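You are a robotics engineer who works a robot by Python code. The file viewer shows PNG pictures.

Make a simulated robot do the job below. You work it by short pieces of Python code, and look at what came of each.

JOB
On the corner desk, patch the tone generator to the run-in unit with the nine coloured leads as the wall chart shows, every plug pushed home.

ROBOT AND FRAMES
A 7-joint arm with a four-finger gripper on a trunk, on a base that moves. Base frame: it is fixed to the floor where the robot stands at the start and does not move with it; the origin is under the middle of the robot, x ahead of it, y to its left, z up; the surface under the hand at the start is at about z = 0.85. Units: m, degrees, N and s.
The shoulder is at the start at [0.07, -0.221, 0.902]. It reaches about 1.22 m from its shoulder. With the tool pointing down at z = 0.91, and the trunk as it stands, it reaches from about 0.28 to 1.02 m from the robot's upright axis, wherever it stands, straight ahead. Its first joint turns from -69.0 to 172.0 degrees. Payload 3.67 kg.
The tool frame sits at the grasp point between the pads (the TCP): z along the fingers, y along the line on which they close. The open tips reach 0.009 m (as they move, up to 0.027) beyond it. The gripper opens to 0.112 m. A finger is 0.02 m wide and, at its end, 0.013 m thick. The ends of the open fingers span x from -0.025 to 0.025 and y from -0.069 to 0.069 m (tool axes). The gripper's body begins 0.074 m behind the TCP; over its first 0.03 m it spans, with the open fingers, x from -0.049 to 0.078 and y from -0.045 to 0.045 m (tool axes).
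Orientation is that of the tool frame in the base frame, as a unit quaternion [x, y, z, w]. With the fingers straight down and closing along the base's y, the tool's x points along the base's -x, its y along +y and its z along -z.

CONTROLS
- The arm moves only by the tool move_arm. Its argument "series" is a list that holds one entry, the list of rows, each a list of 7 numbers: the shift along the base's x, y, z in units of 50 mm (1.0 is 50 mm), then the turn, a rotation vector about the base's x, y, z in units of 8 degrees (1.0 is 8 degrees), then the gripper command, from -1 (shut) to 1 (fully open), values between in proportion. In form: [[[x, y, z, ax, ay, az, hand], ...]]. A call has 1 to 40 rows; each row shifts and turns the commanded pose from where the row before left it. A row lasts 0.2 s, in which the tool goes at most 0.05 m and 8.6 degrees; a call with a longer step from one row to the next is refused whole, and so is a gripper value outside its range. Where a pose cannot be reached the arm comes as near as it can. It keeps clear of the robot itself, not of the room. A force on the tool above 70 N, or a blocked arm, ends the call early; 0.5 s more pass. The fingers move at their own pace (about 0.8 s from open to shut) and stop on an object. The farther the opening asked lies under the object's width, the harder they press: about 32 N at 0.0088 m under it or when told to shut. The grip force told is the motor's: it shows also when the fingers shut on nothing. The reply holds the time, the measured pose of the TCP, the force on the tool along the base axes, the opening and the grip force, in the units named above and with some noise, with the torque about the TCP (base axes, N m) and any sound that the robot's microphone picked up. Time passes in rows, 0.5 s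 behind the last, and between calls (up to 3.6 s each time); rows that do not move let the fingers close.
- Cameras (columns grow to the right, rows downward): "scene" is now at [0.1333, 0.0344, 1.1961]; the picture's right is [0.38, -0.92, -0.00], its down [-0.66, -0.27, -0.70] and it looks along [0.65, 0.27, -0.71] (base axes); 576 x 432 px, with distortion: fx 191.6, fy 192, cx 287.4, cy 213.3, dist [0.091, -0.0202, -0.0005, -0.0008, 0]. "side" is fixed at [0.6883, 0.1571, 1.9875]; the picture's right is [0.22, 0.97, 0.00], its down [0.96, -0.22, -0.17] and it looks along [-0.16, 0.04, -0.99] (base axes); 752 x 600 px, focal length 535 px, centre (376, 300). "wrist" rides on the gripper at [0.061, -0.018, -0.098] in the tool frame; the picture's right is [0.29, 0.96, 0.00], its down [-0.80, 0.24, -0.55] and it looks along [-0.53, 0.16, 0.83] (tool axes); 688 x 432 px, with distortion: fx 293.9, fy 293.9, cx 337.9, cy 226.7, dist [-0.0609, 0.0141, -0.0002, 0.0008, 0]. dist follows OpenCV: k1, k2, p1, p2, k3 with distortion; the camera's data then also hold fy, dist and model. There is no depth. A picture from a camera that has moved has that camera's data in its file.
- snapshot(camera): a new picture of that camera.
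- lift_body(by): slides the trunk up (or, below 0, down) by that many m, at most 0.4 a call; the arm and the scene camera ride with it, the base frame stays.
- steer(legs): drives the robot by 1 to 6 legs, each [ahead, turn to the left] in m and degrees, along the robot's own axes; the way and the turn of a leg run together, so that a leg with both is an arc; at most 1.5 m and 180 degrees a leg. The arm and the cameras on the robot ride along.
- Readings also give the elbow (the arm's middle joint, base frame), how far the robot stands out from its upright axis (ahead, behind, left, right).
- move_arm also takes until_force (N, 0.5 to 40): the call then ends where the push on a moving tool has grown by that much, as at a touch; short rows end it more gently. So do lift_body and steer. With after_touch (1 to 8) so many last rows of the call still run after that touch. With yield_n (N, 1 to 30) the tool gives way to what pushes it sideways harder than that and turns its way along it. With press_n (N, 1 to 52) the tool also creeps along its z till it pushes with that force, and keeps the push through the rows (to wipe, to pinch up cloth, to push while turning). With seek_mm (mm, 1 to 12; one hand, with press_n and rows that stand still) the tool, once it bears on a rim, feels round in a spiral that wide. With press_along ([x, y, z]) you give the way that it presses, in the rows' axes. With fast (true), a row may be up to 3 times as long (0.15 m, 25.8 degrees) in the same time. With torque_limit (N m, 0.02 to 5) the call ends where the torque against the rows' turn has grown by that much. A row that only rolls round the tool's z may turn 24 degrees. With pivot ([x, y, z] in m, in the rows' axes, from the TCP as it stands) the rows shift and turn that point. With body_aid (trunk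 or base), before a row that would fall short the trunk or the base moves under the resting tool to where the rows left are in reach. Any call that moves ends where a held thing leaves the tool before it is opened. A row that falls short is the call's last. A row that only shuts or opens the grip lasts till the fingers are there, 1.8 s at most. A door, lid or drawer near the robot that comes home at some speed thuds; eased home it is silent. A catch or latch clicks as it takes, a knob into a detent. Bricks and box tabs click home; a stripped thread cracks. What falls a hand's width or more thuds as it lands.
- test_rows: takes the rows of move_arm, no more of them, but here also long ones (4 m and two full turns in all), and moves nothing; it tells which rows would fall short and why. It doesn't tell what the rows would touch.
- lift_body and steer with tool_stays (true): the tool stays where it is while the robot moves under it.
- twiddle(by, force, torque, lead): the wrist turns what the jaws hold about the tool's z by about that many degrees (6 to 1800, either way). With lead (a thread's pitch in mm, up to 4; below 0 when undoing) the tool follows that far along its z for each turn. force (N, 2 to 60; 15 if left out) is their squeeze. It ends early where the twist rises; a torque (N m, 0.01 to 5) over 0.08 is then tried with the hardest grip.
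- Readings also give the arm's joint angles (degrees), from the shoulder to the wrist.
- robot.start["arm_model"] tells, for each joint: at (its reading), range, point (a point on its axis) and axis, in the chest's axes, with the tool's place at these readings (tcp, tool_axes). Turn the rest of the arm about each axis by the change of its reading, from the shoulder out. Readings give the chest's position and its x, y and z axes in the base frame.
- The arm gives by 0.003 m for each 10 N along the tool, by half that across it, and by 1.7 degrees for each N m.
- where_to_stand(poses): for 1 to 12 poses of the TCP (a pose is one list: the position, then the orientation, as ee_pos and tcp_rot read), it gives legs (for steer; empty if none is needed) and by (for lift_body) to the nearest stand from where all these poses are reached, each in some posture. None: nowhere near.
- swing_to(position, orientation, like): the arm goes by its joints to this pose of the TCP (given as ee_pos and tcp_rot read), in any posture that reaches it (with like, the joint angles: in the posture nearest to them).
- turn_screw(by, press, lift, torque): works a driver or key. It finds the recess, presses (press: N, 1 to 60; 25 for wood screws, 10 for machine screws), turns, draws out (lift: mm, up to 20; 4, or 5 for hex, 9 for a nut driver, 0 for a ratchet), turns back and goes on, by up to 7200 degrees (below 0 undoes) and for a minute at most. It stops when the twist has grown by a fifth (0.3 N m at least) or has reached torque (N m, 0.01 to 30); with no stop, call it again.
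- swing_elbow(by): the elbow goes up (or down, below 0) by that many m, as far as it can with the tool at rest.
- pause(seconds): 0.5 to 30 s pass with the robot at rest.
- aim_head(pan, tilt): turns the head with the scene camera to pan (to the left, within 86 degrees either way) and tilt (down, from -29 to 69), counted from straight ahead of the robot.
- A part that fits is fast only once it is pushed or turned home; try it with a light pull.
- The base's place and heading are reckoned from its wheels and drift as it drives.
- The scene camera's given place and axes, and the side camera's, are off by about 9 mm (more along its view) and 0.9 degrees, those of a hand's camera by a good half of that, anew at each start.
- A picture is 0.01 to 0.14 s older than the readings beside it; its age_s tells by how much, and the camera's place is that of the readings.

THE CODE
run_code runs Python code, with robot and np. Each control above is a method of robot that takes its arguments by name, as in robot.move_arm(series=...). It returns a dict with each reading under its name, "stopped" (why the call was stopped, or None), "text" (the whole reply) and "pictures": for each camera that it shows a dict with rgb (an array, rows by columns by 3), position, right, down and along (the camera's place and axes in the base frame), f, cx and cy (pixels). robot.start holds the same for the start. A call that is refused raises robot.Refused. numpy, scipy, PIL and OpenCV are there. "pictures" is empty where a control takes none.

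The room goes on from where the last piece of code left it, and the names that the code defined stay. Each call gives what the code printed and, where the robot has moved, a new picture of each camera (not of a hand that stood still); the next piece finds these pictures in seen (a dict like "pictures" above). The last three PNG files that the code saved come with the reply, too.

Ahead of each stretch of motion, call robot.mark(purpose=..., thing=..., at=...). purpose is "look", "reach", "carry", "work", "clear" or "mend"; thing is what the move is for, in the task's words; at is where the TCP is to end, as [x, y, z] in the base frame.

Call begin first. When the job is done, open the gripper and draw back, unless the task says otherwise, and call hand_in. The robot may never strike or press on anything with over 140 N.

Request:
begin()

```text
The code runs in /workdir/runs/start0.
t: 0.0
ee_pos: [0.4274, 0.2789, 1.2694]
tcp_rot: [-0.001, 1.0, 0.0, 0.0]
force: [0.6, 0.5, -0.7]
ft_torque: [0.03, 0.04, -0.02]
finger_gap: 0.1121
grip_force: 0.1
joint angles: [136.6, -3.4, 107.5, 72.2, 133.8, 112.3, -87.8]
elbow: [0.4191, -0.1558, 1.2846]
trunk travel left (down, up): [-0.35, 0.49]
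robot x, y, heading: [0.002, 0.0014, 0.2]
stands out: [0.514, 0.28, 0.357, 0.3]
chest position: [0.0003, 0.0005, 0.9019]
chest axes: [[1.0, 0.0, -0.0002], [0.0, 1.0, 0.0001], [0.0002, -0.0001, 1.0]]
head pan, tilt: [22.5, 45.5]
at 0 s; pictures: scene, wrist, side
```

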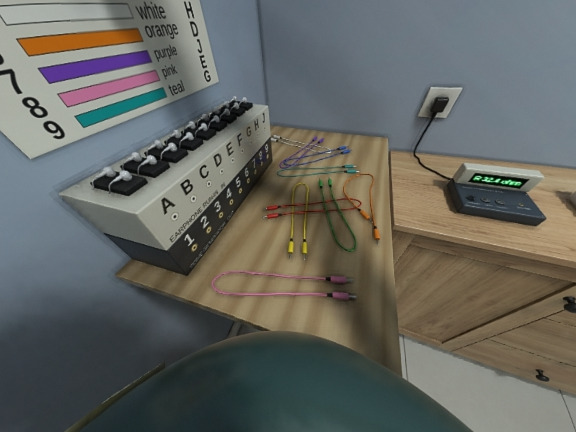

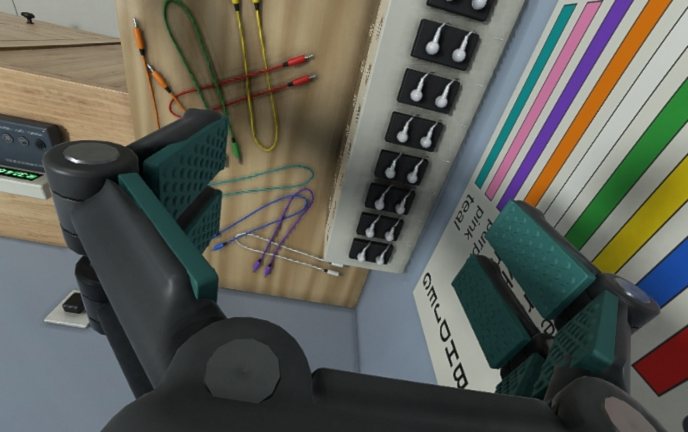

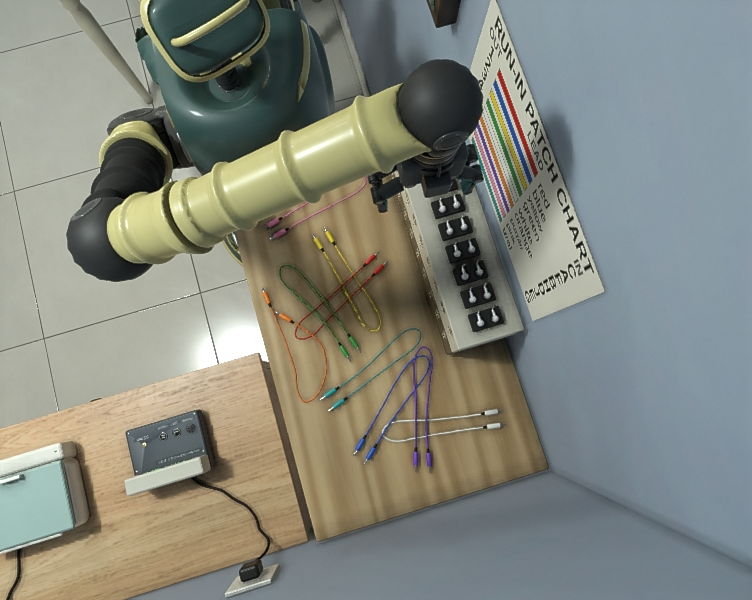

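```python
import numpy as np, cv2, json
from PIL import Image
s=robot.start
print(s.keys())
for k,v in s.items():
    if k!='pictures' and k!='text': print(k, v)
for k,p in s['pictures'].items():
    print(k,{a:(b if a!='rgb' else b.shape) for a,b in p.items()})
def save(img,name,scale=1,crop=None):
    if crop is not None:
        x0,y0,x1,y1=crop; img=img[y0:y1,x0:x1]
    im=cv2.resize(img,None,fx=scale,fy=scale,interpolation=cv2.INTER_CUBIC)
    Image.fromarray(im).save(name)
save(s['pictures']['side']['rgb'],'a.png',3,(230,170,580,540))
save(s['pictures']['scene']['rgb'],'b.png',3,(0,0,420,340))
save(np.ascontiguousarray(np.rot90(s['pictures']['side']['rgb'][0:340,440:620],1)),'c.png',4)
```

```text
dict_keys(['stopped', 'text', 't', 'ee_pos', 'tcp_rot', 'force', 'ft_torque', 'finger_gap', 'grip_force', 'joint angles', 'elbow', 'trunk travel left (down, up)', 'robot x, y, heading', 'stands out', 'chest position', 'chest axes', 'head pan, tilt', 'pictures', 'arm_model'])
stopped None
t 0.0
ee_pos [0.4274, 0.2789, 1.2694]
tcp_rot [-0.001, 1.0, 0.0, 0.0]
force [0.6, 0.5, -0.7]
ft_torque [0.03, 0.04, -0.02]
finger_gap 0.1121
grip_force 0.1
joint angles [136.6, -3.4, 107.5, 72.2, 133.8, 112.3, -87.8]
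elbow [0.4191, -0.1558, 1.2846]
trunk travel left (down, up) [-0.35, 0.49]
robot x, y, heading [0.002, 0.0014, 0.2]
stands out [0.514, 0.28, 0.357, 0.3]
chest position [0.0003, 0.0005, 0.9019]
chest axes [[1.0, 0.0, -0.0002], [0.0, 1.0, 0.0001], [0.0002, -0.0001, 1.0]]
head pan, tilt [22.5, 45.5]
arm_model {'at': [136.63, -3.38, 107.46, 72.19, 133.8, 112.27, -87.84], 'range': [[-66.0, 170.0], [-23.0, 147.0], [-147.0, 147.0], [2.0, 144.0], [-164.0, 164.0], [-115.0, 115.0], [-172.0, 172.0]], 'point': [[0.0699, -0.1361, 0.0001], [0.0699, -0.2214, 0.0001], [0.1768, -0.2122, 0.1133], [0.4169, -0.1559, 0.3836], [0.4382, -0.0224, 0.4652], [0.4268, 0.2794, 0.5889], [0.4269, 0.2794, 0.5339]], 'axis': [[0.0, -1.0, 0.0001], [0.7271, 0.0, -0.6865], [0.6854, 0.0591, 0.7258], [-0.6814, -0.2994, 0.6678], [-0.0349, 0.9247, 0.379], [-0.9993, -0.0376, -0.0001], [0.0001, 0.0, -1.0]], 'slides': [False, False, False, False, False, False, False], 'tcp': [0.4269, 0.2794, 0.3674], 'tool_axes': [[-1.0, 0.0001, -0.0001], [0.0001, 1.0, 0.0], [0.0001, 0.0, -1.0]]}
scene {'position': array([0.1333, 0.0344, 1.1961]), 'right': array([ 3.830e-01, -9.237e-01, -1.000e-04]), 'down': array([-0.6585, -0.273 , -0.7013]), 'along': array([ 0.6478,  0.2687, -0.7129]), 'f': 191.6, 'cx': 287.4, 'cy': 213.3, 'fy': 192.0, 'dist': array([ 0.091 , -0.0202, -0.0005, -0.0008,  0.    ]), 'model': 'radial', 'age_s': 0.126, 'rgb': (432, 576, 3)}
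wrist {'position': array([0.366 , 0.2599, 1.3655]), 'right': array([-2.873e-01,  9.578e-01, -2.000e-04]), 'down': array([0.7975, 0.2393, 0.5537]), 'along': array([ 0.5304,  0.1589, -0.8327]), 'f': 293.9, 'cx': 337.9, 'cy': 226.7, 'fy': 293.9, 'dist': array([-0.0609,  0.0141, -0.0002,  0.0008,  0.    ]), 'model': 'radial', 'age_s': 0.115, 'rgb': (432, 688, 3)}
side {'position': array([0.6883, 0.1571, 1.9875]), 'right': array([0.2239, 0.9746, 0.    ]), 'down': array([ 0.9613, -0.2208, -0.165 ]), 'along': array([-0.1608,  0.0369, -0.9863]), 'f': 535.2, 'cx': 376.0, 'cy': 300.0, 'age_s': 0.116, 'rgb': (600, 752, 3)}
at 0 s; pictures: a.png, b.png, c.png
```

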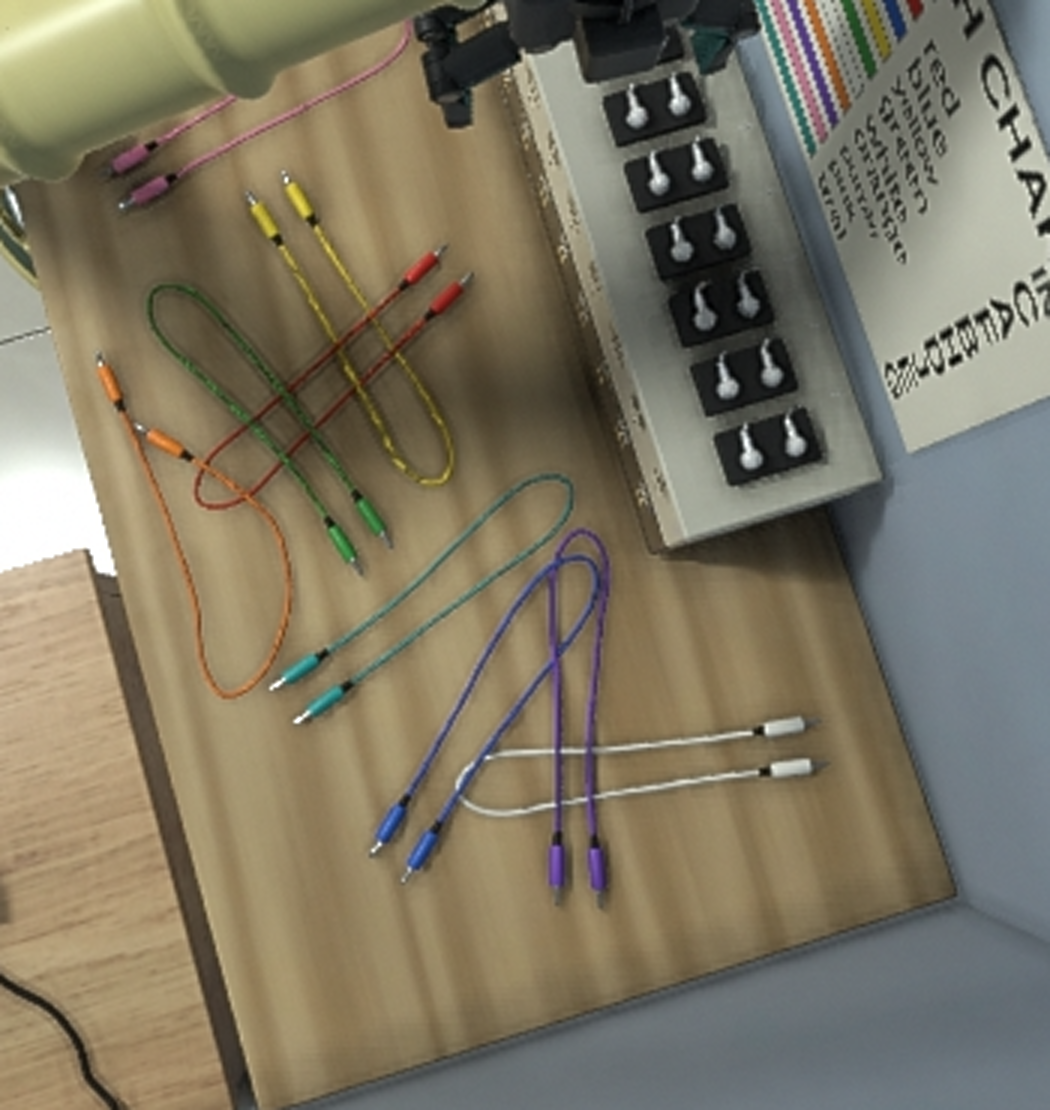

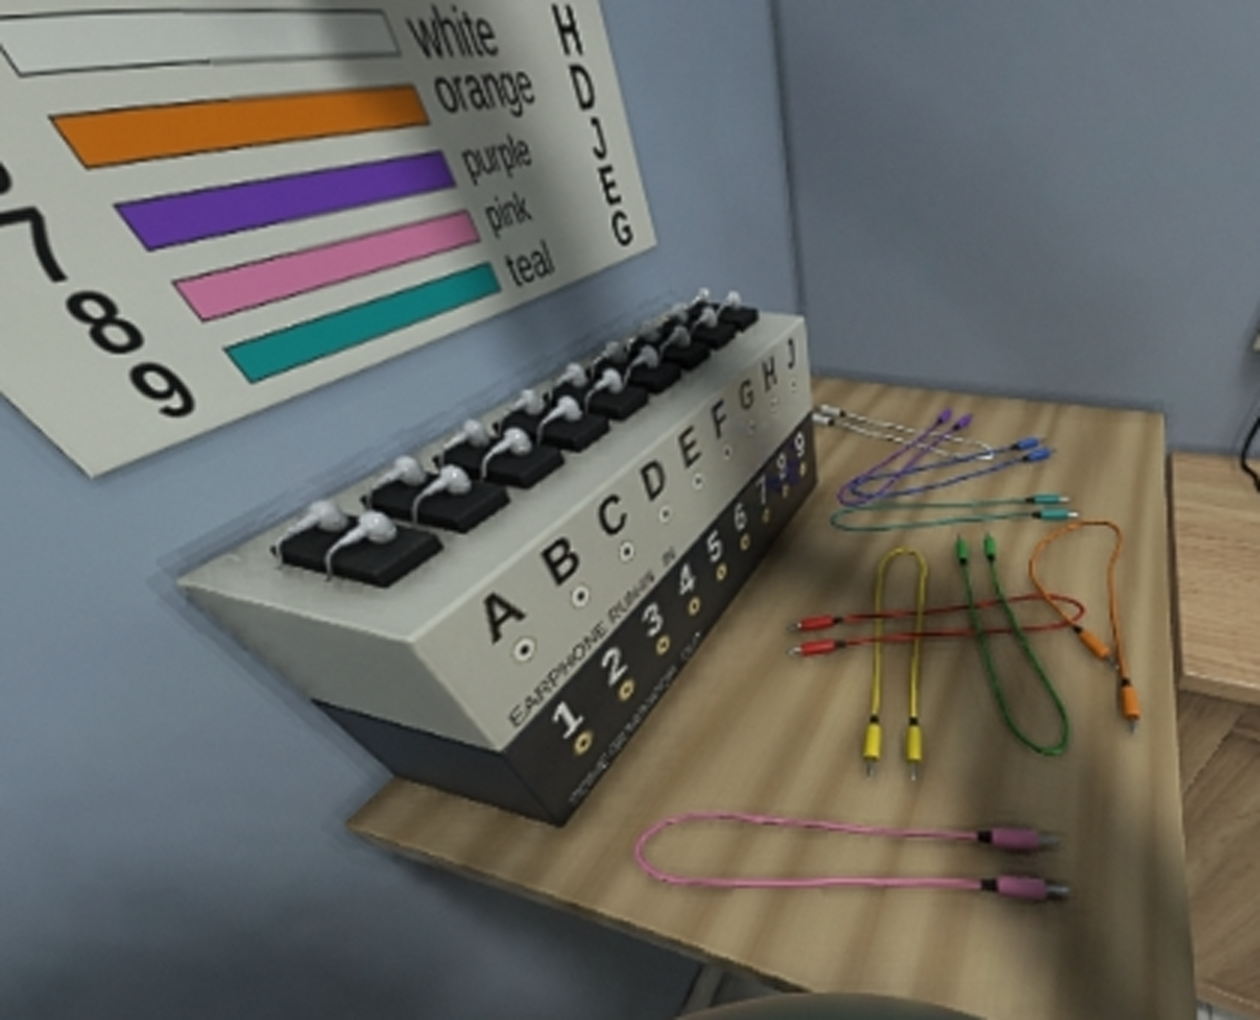

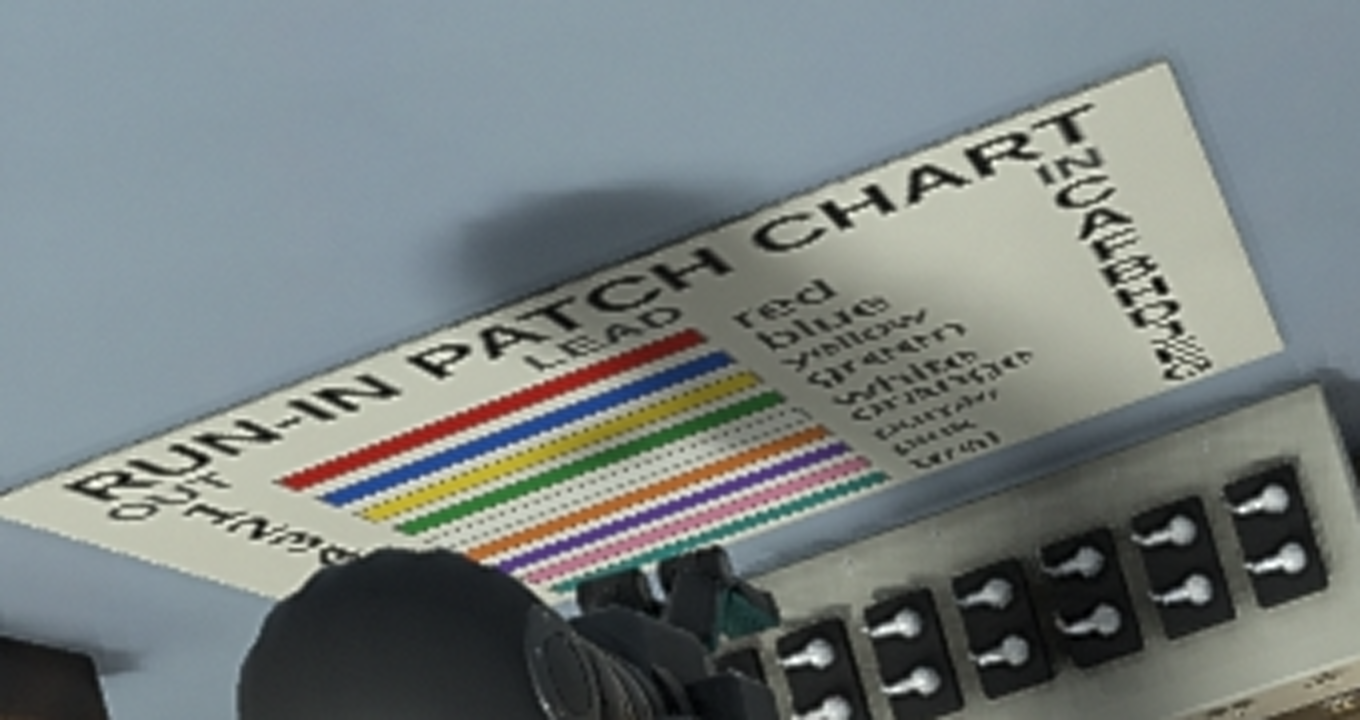

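```python
from scipy.spatial.transform import Rotation as Rot
from scipy.optimize import least_squares
np.set_printoptions(precision=4,suppress=True,linewidth=160)
def KD(p):
    K=np.array([[p['f'],0,p['cx']],[0,p.get('fy',p['f']),p['cy']],[0,0,1.]])
    D=np.array(p.get('dist',np.zeros(5)),float)
    return K,D
def camR(p):
    M=np.array([p['right'],p['down'],p['along']],float).T
    U,_,Vt=np.linalg.svd(M); return U@Vt
def ray(p,uv):
    K,D=KD(p)
    n=cv2.undistortPointsIter(np.array(uv,float).reshape(-1,1,2),K,D,None,None,(3,50,1e-9)).reshape(-1,2)
    d=np.c_[n,np.ones(len(n))]@camR(p).T
    d/=np.linalg.norm(d,axis=1,keepdims=True)
    return d if np.ndim(uv)>1 else d[0]
def proj(p,X):
    K,D=KD(p)
    Xc=(np.atleast_2d(np.array(X,float))-p['position'])@camR(p)
    uv=cv2.projectPoints(Xc.reshape(-1,1,3),np.zeros(3),np.zeros(3),K,D)[0].reshape(-1,2)
    return uv if np.ndim(X)>1 else uv[0]
def onz(p,uv,z):
    d=ray(p,uv); o=np.array(p['position'])
    t=(z-o[2])/d[...,2]
    return o+d*np.expand_dims(t,-1)
def tri(obs):
    A=np.zeros((3,3));b=np.zeros(3)
    for p,uv in obs:
        d=ray(p,uv);M=np.eye(3)-np.outer(d,d);A+=M;b+=M@np.array(p['position'])
    X=np.linalg.solve(A,b)
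    return X,[np.round(proj(p,X)-uv,1) for p,uv in obs]
P0=s['pictures']
sd=lambda x,y:(230+(x+.5)/3-.5,170+(y+.5)/3-.5)
sc=lambda x,y:((x+.5)/3-.5,(y+.5)/3-.5)
for n,a,b,c in [('yel1',(262,216),(914,742),None),('yel2',(299,198),(873,741),None),('red1',(422,266),(818,648),(297,61)),('red2',(448,297),(816,623),(299,81)),
  ('green1',(343,544),(991,546),None),('green2',(371,516),(963,547),(236,152)),('or1',(108,380),(1129,700),(138,39)),('or2',(165,443),(1092,643),(160,80)),
  ('pink',(150,192),(1016,838),None),('topFR',(682,541),(803,318),(333,262)),('blue',(389,826),(1035,455),(219,245)),('white',(793,768),(828,410),(333,272))]:
    obs=[(P0['side'],sd(*a)),(P0['scene'],sc(*b))]
    if c: obs.append((P0['wrist'],c))
    print(n,*tri(obs))
save(P0['wrist']['rgb'],'a.png',2)
```

```text
yel1 [0.3543 0.0963 0.8679] [array([-3.1,  1.4]), array([-3.5, -0.6])]
yel2 [0.3466 0.1243 0.8637] [array([-3.3,  1.8]), array([-3.9, -0.5])]
red1 [0.4163 0.2036 0.8563] [array([-1.5,  2.4]), array([-4.4, -0. ]), array([-3.5, -0.8])]
red2 [0.4425 0.2157 0.8577] [array([-2. ,  2.2]), array([-3.5, -0.2]), array([-1.7, -0.6])]
green1 [0.5969 0.1022 0.8651] [array([-3.3,  1.3]), array([-2.6, -0.3])]
green2 [0.5848 0.1296 0.8637] [array([-1.1,  2.1]), array([-3.8, -0. ]), array([-4.1, -1.4])]
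or1 [ 0.448  -0.0313  0.8662] [array([-1.4,  1.6]), array([-4.9, -0.3]), array([-4.8, -2.6])]
or2 [ 0.5    -0.0011  0.8627] [array([-1.3,  1.3]), array([-4.2,  0.1]), array([-4.2, -1.3])]
pink [0.3161 0.0197 0.8646] [array([-3.7,  0.9]), array([-4.6, -1.3])]
topFR [0.6546 0.322  1.0171] [array([3.7, 0.4]), array([-3.9, -0.1]), array([-10.2,  -1.5])]
blue [0.7978 0.1044 0.8613] [array([3.5, 3.4]), array([-3.6, -1. ]), array([-8. , -5.3])]
white [0.8157 0.3764 0.8579] [array([-0.3,  0.8]), array([-2. ,  0.2]), array([-2.7,  0.2])]
at 0 s; pictures: a.png
```

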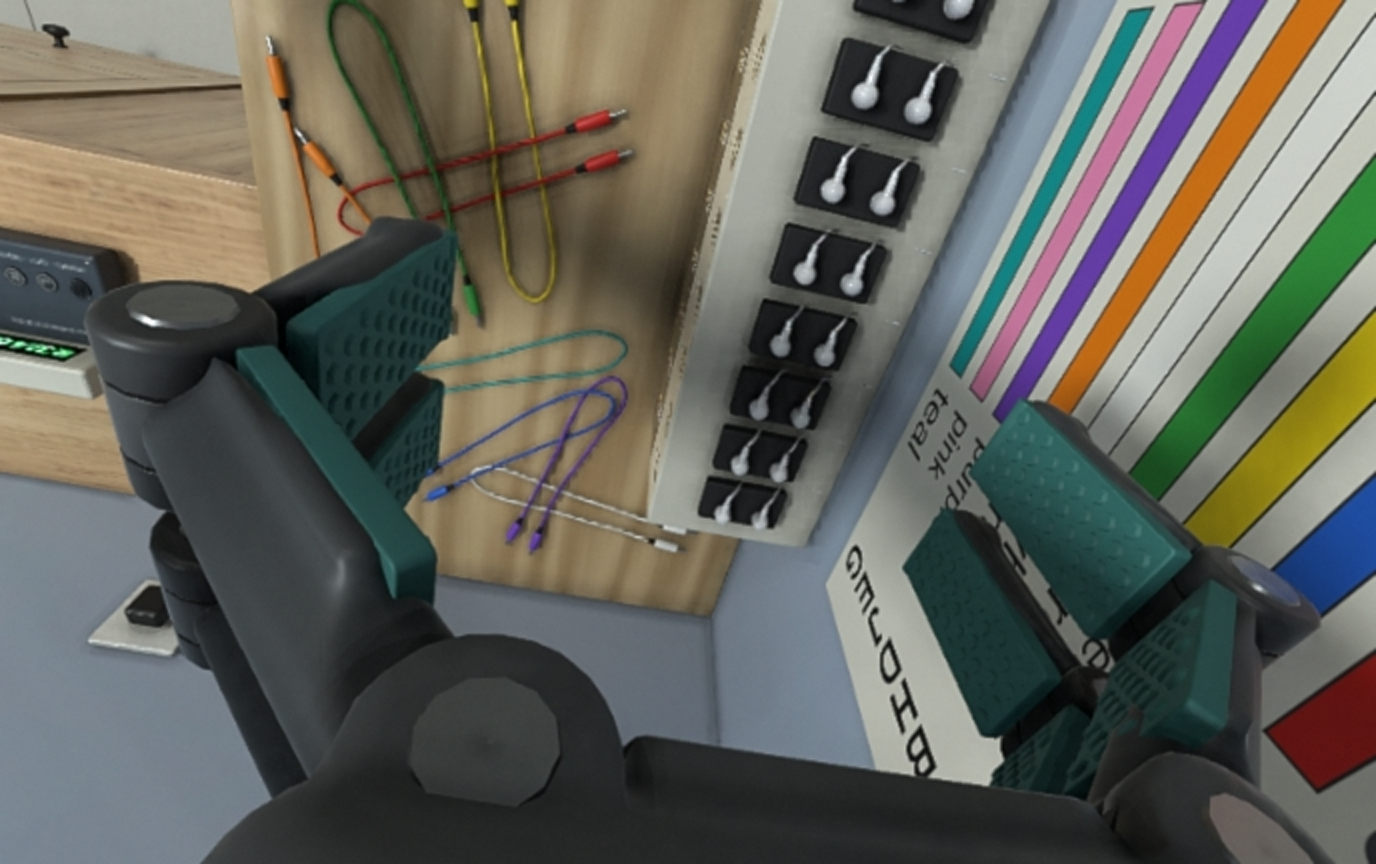

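```python
img=P0['side']['rgb']
src=np.float32([[496,0],[604,292],[532,320],[470,62]])
dst=np.float32([[0,0],[1000,0],[1000,800],[0,800]])
H=cv2.getPerspectiveTransform(src,dst)
Image.fromarray(cv2.warpPerspective(img,H,(1000,800),flags=cv2.INTER_CUBIC)).save('a.png')
save(P0['wrist']['rgb'],'b.png',5,(120,0,350,290))
save(P0['scene']['rgb'],'c.png',7,(250,125,400,275))
for n,uv in [('desk near-right',sd(30,185)),('desk far-right',sd(255,1105)),('desk far-left',sd(957,897)),('unit bottom far',sd(648,552))]:
    print(n,onz(P0['side'],uv,0.85))
for n,uv in [('unit bottom near',sc(562,826)),('unit bottom far',sc(816,487)),('desk near-left',sc(347,826)),('desk far-right',sc(1164,413))]:
    print(n,onz(P0['scene'],uv,0.85))
```

```text
desk near-right [ 0.2862 -0.0586  0.85  ]
desk far-right [ 0.947  -0.0286  0.85  ]
desk far-left [0.9231 0.4658 0.85  ]
unit bottom far [0.6483 0.3178 0.85  ]
unit bottom near [0.2253 0.277  0.85  ]
unit bottom far [0.6531 0.3079 0.85  ]
desk near-left [0.1798 0.3961 0.85  ]
desk far-right [ 0.9853 -0.0396  0.85  ]
at 0 s; pictures: a.png, b.png, c.png
```

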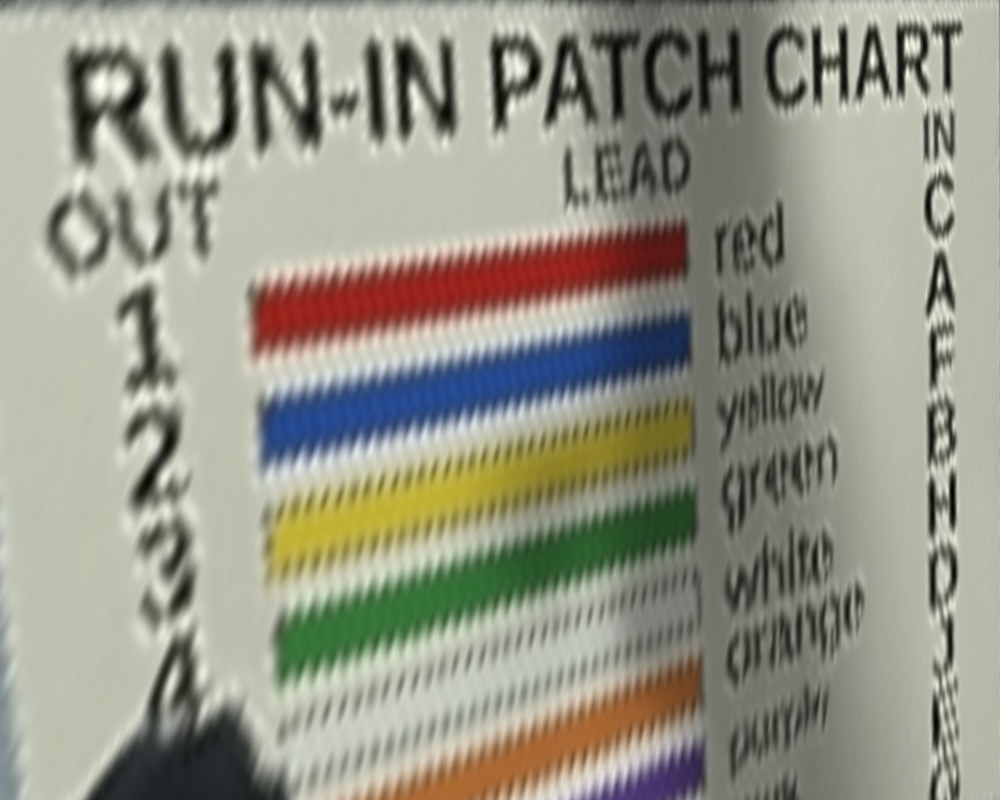

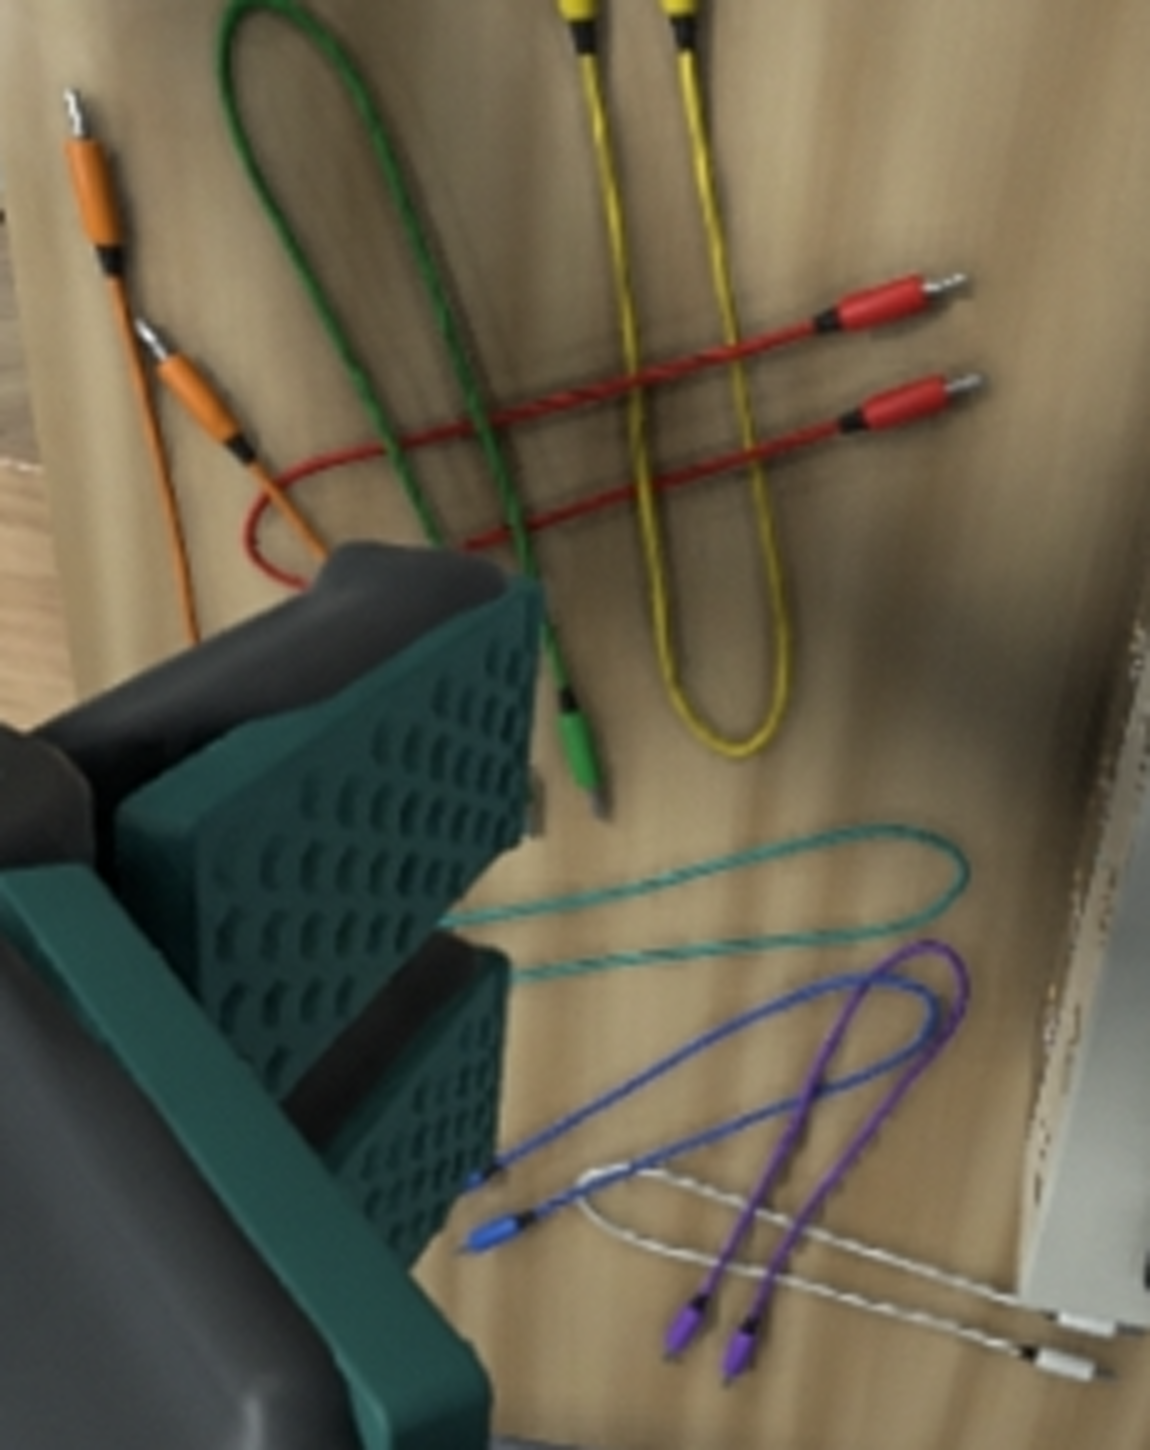

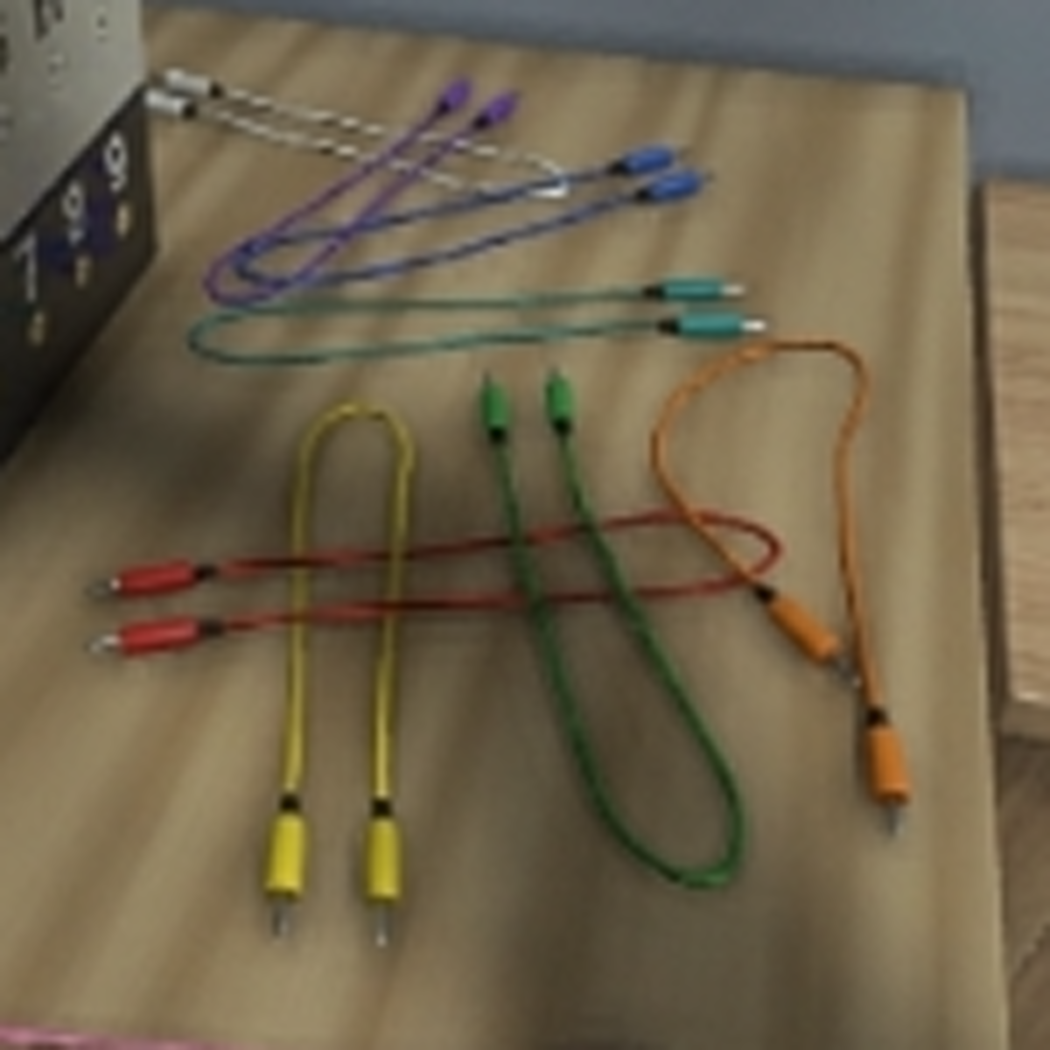

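```python
a=onz(P0['scene'],sc(562,826),0.85); b=onz(P0['scene'],sc(816,487),0.85)
u=(b-a)/np.linalg.norm(b-a); n=np.cross([0,0,1],u)
def onplane(p,uv,a,n):
    d=ray(p,uv);o=np.array(p['position']);t=((a-o)@n)/(d@n);return o+d*np.expand_dims(t,-1)
lo=[(583,742),(626,689),(663,644),(694,606),(721,572),(745,542),(766,515),(785,491),(803,469)]
up=[(524,649),(580,595),(626,550),(664,512),(698,481),(727,452),(752,428),(774,406),(793,385)]
for q in lo+up+[(415,640),(503,750),(803,318)]:
    X=onplane(P0['scene'],sc(*q),a,n);print(q,X,round((X-a)@u,4))
AM=s['arm_model']
def fk(q,chest=np.array([0.0003,0.0005,0.9019])):
    R=np.eye(3);t=np.zeros(3);pts=[]
    for i in range(7):
        ax=np.array(AM['axis'][i]);ax=ax/np.linalg.norm(ax);pt=np.array(AM['point'][i])
        pts.append(R@pt+t+chest)
        Ri=Rot.from_rotvec(ax*np.radians(q[i]-AM['at'][i])).as_matrix()
        t=t+R@(pt-Ri@pt);R=R@Ri
    return R@np.array(AM['tcp'])+t+chest, R@np.array(AM['tool_axes']).T, np.array(pts)
print(fk(s['joint angles']))
```

```text
(583, 742) [0.2638 0.2798 0.8872] 0.0387
(626, 689) [0.3085 0.283  0.8878] 0.0835
(663, 644) [0.3538 0.2863 0.8877] 0.1288
(694, 606) [0.398  0.2895 0.8876] 0.1732
(721, 572) [0.4424 0.2927 0.8881] 0.2177
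(745, 542) [0.4872 0.2959 0.8882] 0.2626
(766, 515) [0.5314 0.2991 0.8888] 0.307
(785, 491) [0.5759 0.3023 0.8889] 0.3515
(803, 469) [0.6225 0.3057 0.8881] 0.3982
(524, 649) [0.2627 0.2797 0.9731] 0.0375
(580, 595) [0.3071 0.2829 0.9737] 0.0821
(626, 550) [0.3516 0.2861 0.9743] 0.1266
(664, 512) [0.3954 0.2893 0.9752] 0.1705
(698, 481) [0.4403 0.2925 0.9738] 0.2156
(727, 452) [0.4854 0.2958 0.9741] 0.2608
(752, 428) [0.5295 0.299  0.9735] 0.305
(774, 406) [0.5736 0.3022 0.9734] 0.3492
(793, 385) [0.6165 0.3053 0.9749] 0.3923
(415, 640) [0.2253 0.277  1.0157] 0.0
(503, 750) [0.2253 0.277  0.9338] -0.0
(803, 318) [0.6505 0.3077 1.0198] 0.4263
(array([0.427 , 0.28  , 1.2692]), array([[-1.    , -0.0001, -0.0004],
       [-0.0001,  1.    , -0.0004],
       [ 0.0004, -0.0004, -1.    ]]), array([[ 0.0702, -0.1356,  0.902 ],
       [ 0.0702, -0.2209,  0.902 ],
       [ 0.1772, -0.2116,  1.0151],
       [ 0.4174, -0.1552,  1.2853],
       [ 0.4386, -0.0217,  1.3669],
       [ 0.427 ,  0.2801,  1.4907],
       [ 0.4271,  0.28  ,  1.4357]]))
at 0 s; pictures: none, as the robot has not moved
```

```python
Z=np.array([0,0,1.])
def ori(h,a=0.):
    h=np.radians(h);a=np.radians(a);f=np.array([np.cos(h),np.sin(h),0])
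    z=-Z*np.cos(a)+f*np.sin(a);x=-(f*np.cos(a)+Z*np.sin(a));y=np.cross(z,x)
    return np.c_[x,y,z]
def quat(R): return Rot.from_matrix(R).as_quat().tolist()
lim=np.array(AM['range'])
def ik(p,R,q0,ez=None,chest=np.array([0.0003,0.0005,0.9019]),w=1e-4):
    q0=np.array(q0,float)
    def f(q):
        t,Rq,pts=fk(q,chest)
        r=[(t-p)*10,Rot.from_matrix(Rq@R.T).as_rotvec()*2,(q-q0)*w]
        if ez is not None: r.append([(pts[3][2]-ez)*1])
        return np.concatenate(r)
    r=least_squares(f,np.clip(q0,lim[:,0]+.1,lim[:,1]-.1),bounds=(lim[:,0],lim[:,1]))
    t,Rq,pts=fk(r.x,chest)
    return r.x,np.linalg.norm(t-p),pts[3]
q0=np.array(s['joint angles']); qf=q0+np.array([0,0,0,0,-180,-2*q0[5],180])
print(fk(qf)[:2])
keys={'lo1':([0.267,0.235,0.909],94),'lo9':([0.625,0.26,0.909],94),'upA':([0.267,0.235,0.995],94),'upJ':([0.625,0.26,0.995],94),
'red':([0.425,0.18,0.877],115),'yel':([0.375,0.10,0.877],195),'or':([0.47,-0.03,0.877],186),'pink':([0.29,0.04,0.877],-83),'teal':([0.65,0.07,0.877],-48),'blue':([0.77,0.1,0.877],-20),'white':([0.8,0.35,0.877],83)}
for k,(p,h) in keys.items():
    for ez in (1.1,1.25):
        q,e,el=ik(np.array(p),ori(h),qf,ez); print(k,ez,np.round(q),round(e,4),np.round(el,2))
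def rows_between(p0,R0,p1,R1,g,n=1,rv=None):
    d=(np.array(p1)-p0)/0.05/n
    if rv is None: rv=Rot.from_matrix(R1@R0.T).as_rotvec(degrees=True)
    return [list(d)+list(np.array(rv)/8/n)+[g] for _ in range(n)]
p0=np.array(s['ee_pos']);R0=Rot.from_quat(s['tcp_rot']).as_matrix()
r=robot.test_rows(series=[rows_between(p0,R0,[0.42,0.1,1.1],R0,1)+rows_between([0.42,0.1,1.1],R0,[0.267,0.235,0.909],ori(94),1)+rows_between([0.267,0.235,0.909],ori(94),[0.625,0.26,0.909],ori(94),1)])
print(r)
```

```text
(array([0.4268, 0.28  , 1.2692]), array([[-1.    , -0.0002, -0.0003],
       [-0.0002,  1.    , -0.0003],
       [ 0.0003, -0.0003, -1.    ]]))
lo1 1.1 [111.  -3. 108. 122. -63. -92.  36.] 0.0 [ 0.55 -0.15  1.1 ]
lo1 1.25 [132.   1.  95. 122. -51. -73.  24.] 0.0 [ 0.46 -0.19  1.25]
lo9 1.1 [112.   3.  90.  88. -68. -92.  -9.] 0.0 [ 0.55 -0.21  1.1 ]
lo9 1.25 [134.  -1.  65.  88. -43. -72. -22.] 0.0 [ 0.46 -0.17  1.25]
upA 1.1 [ 111.   -5.  118.  117.  -59. -102.   36.] 0.0 [ 0.55 -0.14  1.1 ]
upA 1.25 [131.   2. 103. 117. -47. -83.  23.] 0.0 [ 0.46 -0.21  1.25]
upJ 1.1 [ 112.    2.  100.   83.  -69. -103.   -9.] 0.0 [ 0.55 -0.2   1.1 ]
upJ 1.25 [133.   0.  73.  83. -45. -83. -21.] 0.0 [ 0.46 -0.19  1.25]
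red 1.1 [112.  11.  96. 119. -66. -88.  -6.] 0.0 [ 0.55 -0.29  1.1 ]
red 1.25 [133.  10.  78. 119. -52. -69. -18.] 0.0 [ 0.45 -0.28  1.25]
yel 1.1 [170.  -4.  36. 131.  25. -42. 172.] 0.0426 [ 0.19 -0.16  1.41]
yel 1.25 [170.  -4.  36. 131.  25. -42. 172.] 0.0424 [ 0.19 -0.16  1.41]
or 1.1 [170. -10.  16. 126.  20. -51. 172.] 0.0389 [ 0.19 -0.12  1.4 ]
or 1.25 [170. -10.  16. 126.  20. -51. 172.] 0.0387 [ 0.19 -0.12  1.4 ]
pink 1.1 [157.  20.  69. 142. -35. -54. 172.] 0.0018 [ 0.28 -0.37  1.36]
pink 1.25 [158.  20.  68. 142. -35. -53. 172.] 0.0008 [ 0.27 -0.36  1.36]
teal 1.1 [114.  23.  83. 103. -68. -88. 126.] 0.0 [ 0.52 -0.39  1.1 ]
teal 1.25 [135.  16.  58. 103. -49. -69. 114.] 0.0 [ 0.44 -0.34  1.25]
blue 1.1 [114.  15.  79.  84. -67. -88.  86.] 0.0 [ 0.54 -0.32  1.1 ]
blue 1.25 [135.   4.  46.  84. -36. -68.  70.] 0.0 [ 0.46 -0.23  1.25]
white 1.1 [115. -17.  68.  47. -52. -87. -26.] 0.0 [ 0.52 -0.04  1.1 ]
white 1.25 [126. -23.  42.  48. -22. -78. -36.] 0.0016 [0.46 0.01 1.16]
{'stopped': None, 'text': 'would fall short: row 3 (row 3: joint 6, 7 at its end (1 is at the shoulder); short by 0.084 m and 0.0 degrees; another posture of the arm reaches the last pose; with body_aid the robot looks for a place from which the rows are in reach)', 'would fall short': 'row 3 (row 3: joint 6, 7 at its end (1 is at the shoulder); short by 0.084 m and 0.0 degrees; another posture of the arm reaches the last pose; with body_aid the robot looks for a place from which the rows are in reach)', 'pictures': {}}
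at 0 s; pictures: scene, wrist, side
```

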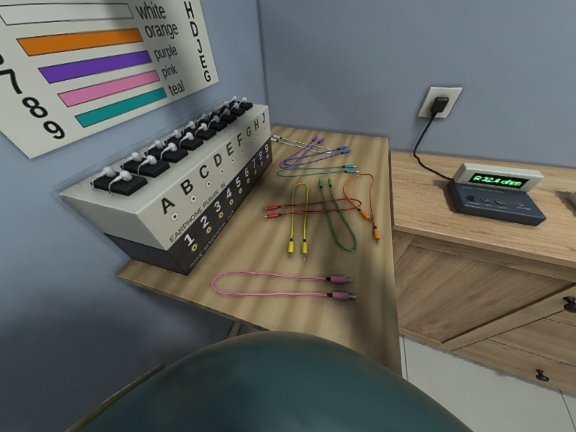

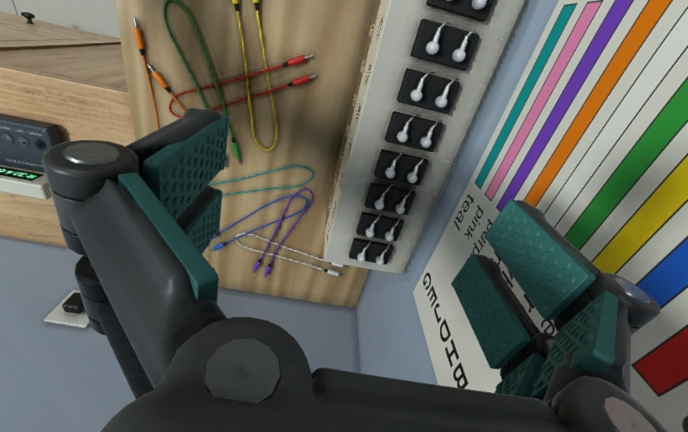

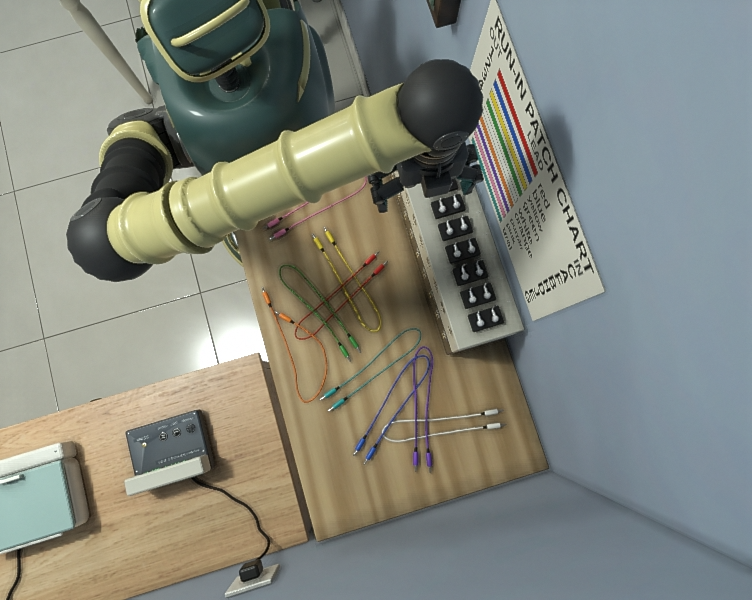

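```python
def segdist(P,a,b):
    t=np.clip((P-a)@(b-a)/((b-a)@(b-a)),0,1);return np.linalg.norm(P-(a+t[:,None]*(b-a)),axis=1)
for S in ([0.50,0.0,1.25],[0.5,-0.05,1.25],[0.48,0.05,1.27],[0.45,-0.05,1.27]):
    qs,e,el=ik(np.array(S),ori(0),q0,1.30)
    for E,h in (([0.43,0.10,1.05],105),([0.43,0.12,1.02],105)):
        qe,e2,el2=ik(np.array(E),ori(h),[133,10,78,119,-52,-69,-18],1.28)
        P=np.array([fk(qs+(qe-qs)*t)[0] for t in np.linspace(0,1,41)])
        print(S,E,np.round(qs),np.round(qe),'dev',segdist(P,np.array(S),np.array(E)).max().round(3),'ymax',P[:,1].max().round(3),'xmin',P[:,0].min().round(3),P[::8].round(2).tolist())
print(robot.test_rows(series=[rows_between(p0,R0,[0.5,-0.03,1.25],R0,-0.6)])['text'])
```

```text
[0.5, 0.0, 1.25] [0.43, 0.1, 1.05] [ 146.   27.   86.   92.  142.  107. -108.] [140.  22.  86. 114. -42. -86. -17.] dev 0.313 ymax 0.295 xmin 0.368 [[0.5, 0.0, 1.25], [0.64, 0.11, 1.29], [0.62, 0.22, 1.39], [0.47, 0.29, 1.36], [0.37, 0.25, 1.18], [0.43, 0.1, 1.05]]
[0.5, 0.0, 1.25] [0.43, 0.12, 1.02] [ 146.   27.   86.   92.  142.  107. -108.] [139.  19.  84. 115. -43. -82. -15.] dev 0.316 ymax 0.311 xmin 0.371 [[0.5, 0.0, 1.25], [0.64, 0.11, 1.28], [0.63, 0.23, 1.37], [0.47, 0.31, 1.33], [0.37, 0.26, 1.15], [0.43, 0.12, 1.02]]
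[0.5, -0.05, 1.25] [0.43, 0.1, 1.05] [ 150.   31.   81.   94.  143.  107. -112.] [140.  22.  86. 114. -42. -86. -17.] dev 0.331 ymax 0.279 xmin 0.372 [[0.5, -0.05, 1.25], [0.65, 0.06, 1.29], [0.63, 0.19, 1.39], [0.48, 0.27, 1.36], [0.37, 0.24, 1.18], [0.43, 0.1, 1.05]]
[0.5, -0.05, 1.25] [0.43, 0.12, 1.02] [ 150.   31.   81.   94.  143.  107. -112.] [139.  19.  84. 115. -43. -82. -15.] dev 0.331 ymax 0.295 xmin 0.376 [[0.5, -0.05, 1.25], [0.65, 0.06, 1.28], [0.64, 0.19, 1.37], [0.49, 0.29, 1.33], [0.38, 0.26, 1.15], [0.43, 0.12, 1.02]]
[0.48, 0.05, 1.27] [0.43, 0.1, 1.05] [ 143.   21.   93.   89.  141.  110. -102.] [140.  22.  86. 114. -42. -86. -17.] dev 0.288 ymax 0.313 xmin 0.361 [[0.48, 0.05, 1.27], [0.62, 0.16, 1.31], [0.6, 0.26, 1.4], [0.45, 0.31, 1.37], [0.36, 0.26, 1.19], [0.43, 0.1, 1.05]]
[0.48, 0.05, 1.27] [0.43, 0.12, 1.02] [ 143.   21.   93.   89.  141.  110. -102.] [139.  19.  84. 115. -43. -82. -15.] dev 0.292 ymax 0.329 xmin 0.365 [[0.48, 0.05, 1.27], [0.62, 0.16, 1.3], [0.61, 0.26, 1.39], [0.46, 0.33, 1.35], [0.36, 0.28, 1.16], [0.43, 0.12, 1.02]]
[0.45, -0.05, 1.27] [0.43, 0.1, 1.05] [ 150.   32.   86.   96.  146.  110. -107.] [140.  22.  86. 114. -42. -86. -17.] dev 0.333 ymax 0.278 xmin 0.362 [[0.45, -0.05, 1.27], [0.6, 0.07, 1.31], [0.6, 0.19, 1.4], [0.46, 0.27, 1.37], [0.36, 0.24, 1.19], [0.43, 0.1, 1.05]]
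[0.45, -0.05, 1.27] [0.43, 0.12, 1.02] [ 150.   32.   86.   96.  146.  110. -107.] [139.  19.  84. 115. -43. -82. -15.] dev 0.334 ymax 0.294 xmin 0.367 [[0.45, -0.05, 1.27], [0.6, 0.07, 1.3], [0.61, 0.2, 1.39], [0.46, 0.29, 1.35], [0.37, 0.26, 1.16], [0.43, 0.12, 1.02]]
every row is in reach
at 0 s; pictures: scene, wrist, side
```

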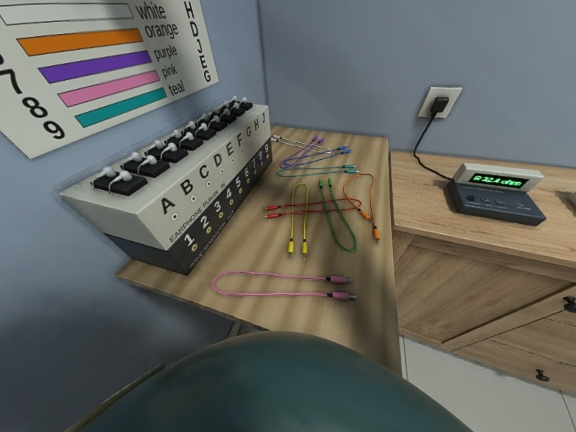

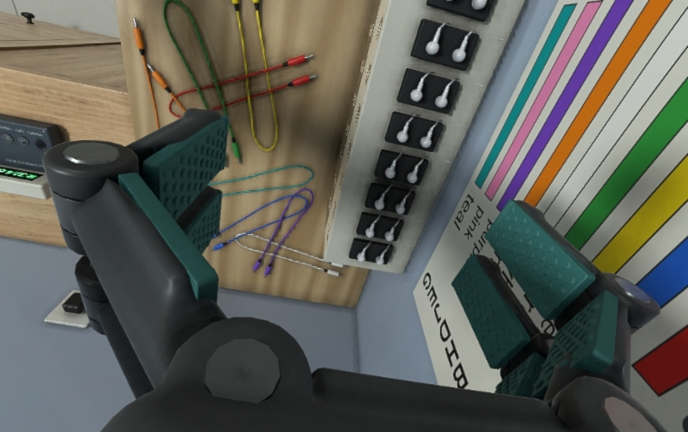

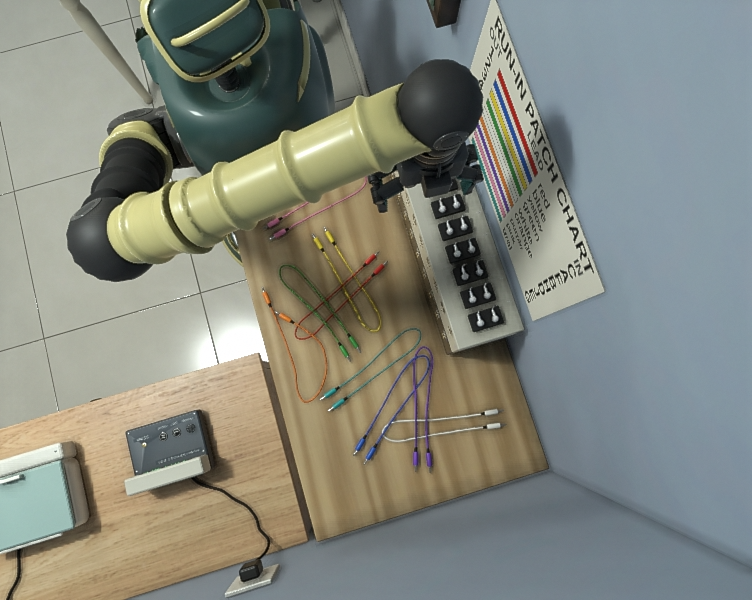

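```python
LOG=[]   # (label, result)
state={'r':s}
def G(gap): return float(np.clip(gap/0.056-1,-1,1))
def cur():
    r=state['r'];return np.array(r['ee_pos'],float),Rot.from_quat(r['tcp_rot']).as_matrix()
def head_of(R):
    return np.degrees(np.arctan2(R[0,1]*-1,R[1,1]))   # heading of tool -x from tool y
def brief(r):
    p=np.array(r['ee_pos']);R=Rot.from_quat(r['tcp_rot']).as_matrix()
    print('t',r['t'],'pos',p,'h %.1f tilt %.1f roll %.1f'%(head_of(R),np.degrees(np.arcsin(-R[2,0])),np.degrees(np.arcsin(R[2,1]))),'F',r['force'],'T',r['ft_torque'],'gap',r['finger_gap'],'grip',r['grip_force'],'stop:',r['stopped'])
    print('   q',r['joint angles'],'elbow',r['elbow'],'chest',r['chest position'], {k:v for k,v in r.items() if k not in s and k!='pictures'})
def keep(r,label=''):
    state['r']=r;LOG.append((label,r));brief(r);return r
def to_rows(poses,grips,p0=None,R0=None):
    if p0 is None: p0,R0=cur()
    rows=[]
    for (p,R),g in zip(poses,grips):
        rv=Rot.from_matrix(R@R0.T).as_rotvec(degrees=True)
        rows.append([float(v) for v in list((np.array(p)-p0)/0.05)+list(rv/8)+[g]]);p0,R0=np.array(p),R
    return rows
p0,R0=cur()
E=np.array([0.5,-0.03,1.25]);N=11
ts=[(1-np.cos(np.pi*(i+1)/N))/2 for i in range(N)]
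robot.mark(purpose='reach',thing='red lead plug',at=E.tolist())
r=keep(robot.move_arm(series=[to_rows([(p0+(E-p0)*t,ori(0)) for t in ts],[G(0.022)]*N)]),'out')
print(r['text'])
```

```text
t 2.8 pos [ 0.5009 -0.031   1.2496] h 0.1 tilt 0.0 roll 0.0 F [-0.4, -0.9, 0.4] T [-0.01, -0.03, 0.0] gap 0.0217 grip 0.0 stop: None
   q [143.7, 29.5, 89.0, 93.5, 140.4, 110.0, -106.9] elbow [0.3492, -0.4475, 1.2814] chest [0.0002, 0.0003, 0.9016] {"joints allow a turn about the tool's z of": [300.0, -70.0]}
t: 2.8
ee_pos: [0.5009, -0.031, 1.2496]
tcp_rot: [-0.001, 1.0, 0.0, 0.0]
force: [-0.4, -0.9, 0.4]
ft_torque: [-0.01, -0.03, 0.0]
finger_gap: 0.0217
grip_force: 0.0
joint angles: [143.7, 29.5, 89.0, 93.5, 140.4, 110.0, -106.9]
elbow: [0.3492, -0.4475, 1.2814]
joints allow a turn about the tool's z of: [300.0, -70.0]
trunk travel left (down, up): [-0.35, 0.49]
robot x, y, heading: [0.002, 0.0014, 0.2]
stands out: [0.555, 0.28, 0.3, 0.525]
chest position: [0.0002, 0.0003, 0.9016]
chest axes: [[1.0, -0.0001, 0.0], [0.0001, 1.0, 0.0003], [0.0, -0.0003, 1.0]]
head pan, tilt: [22.5, 45.5]
at 3 s; pictures: scene, wrist, side
```

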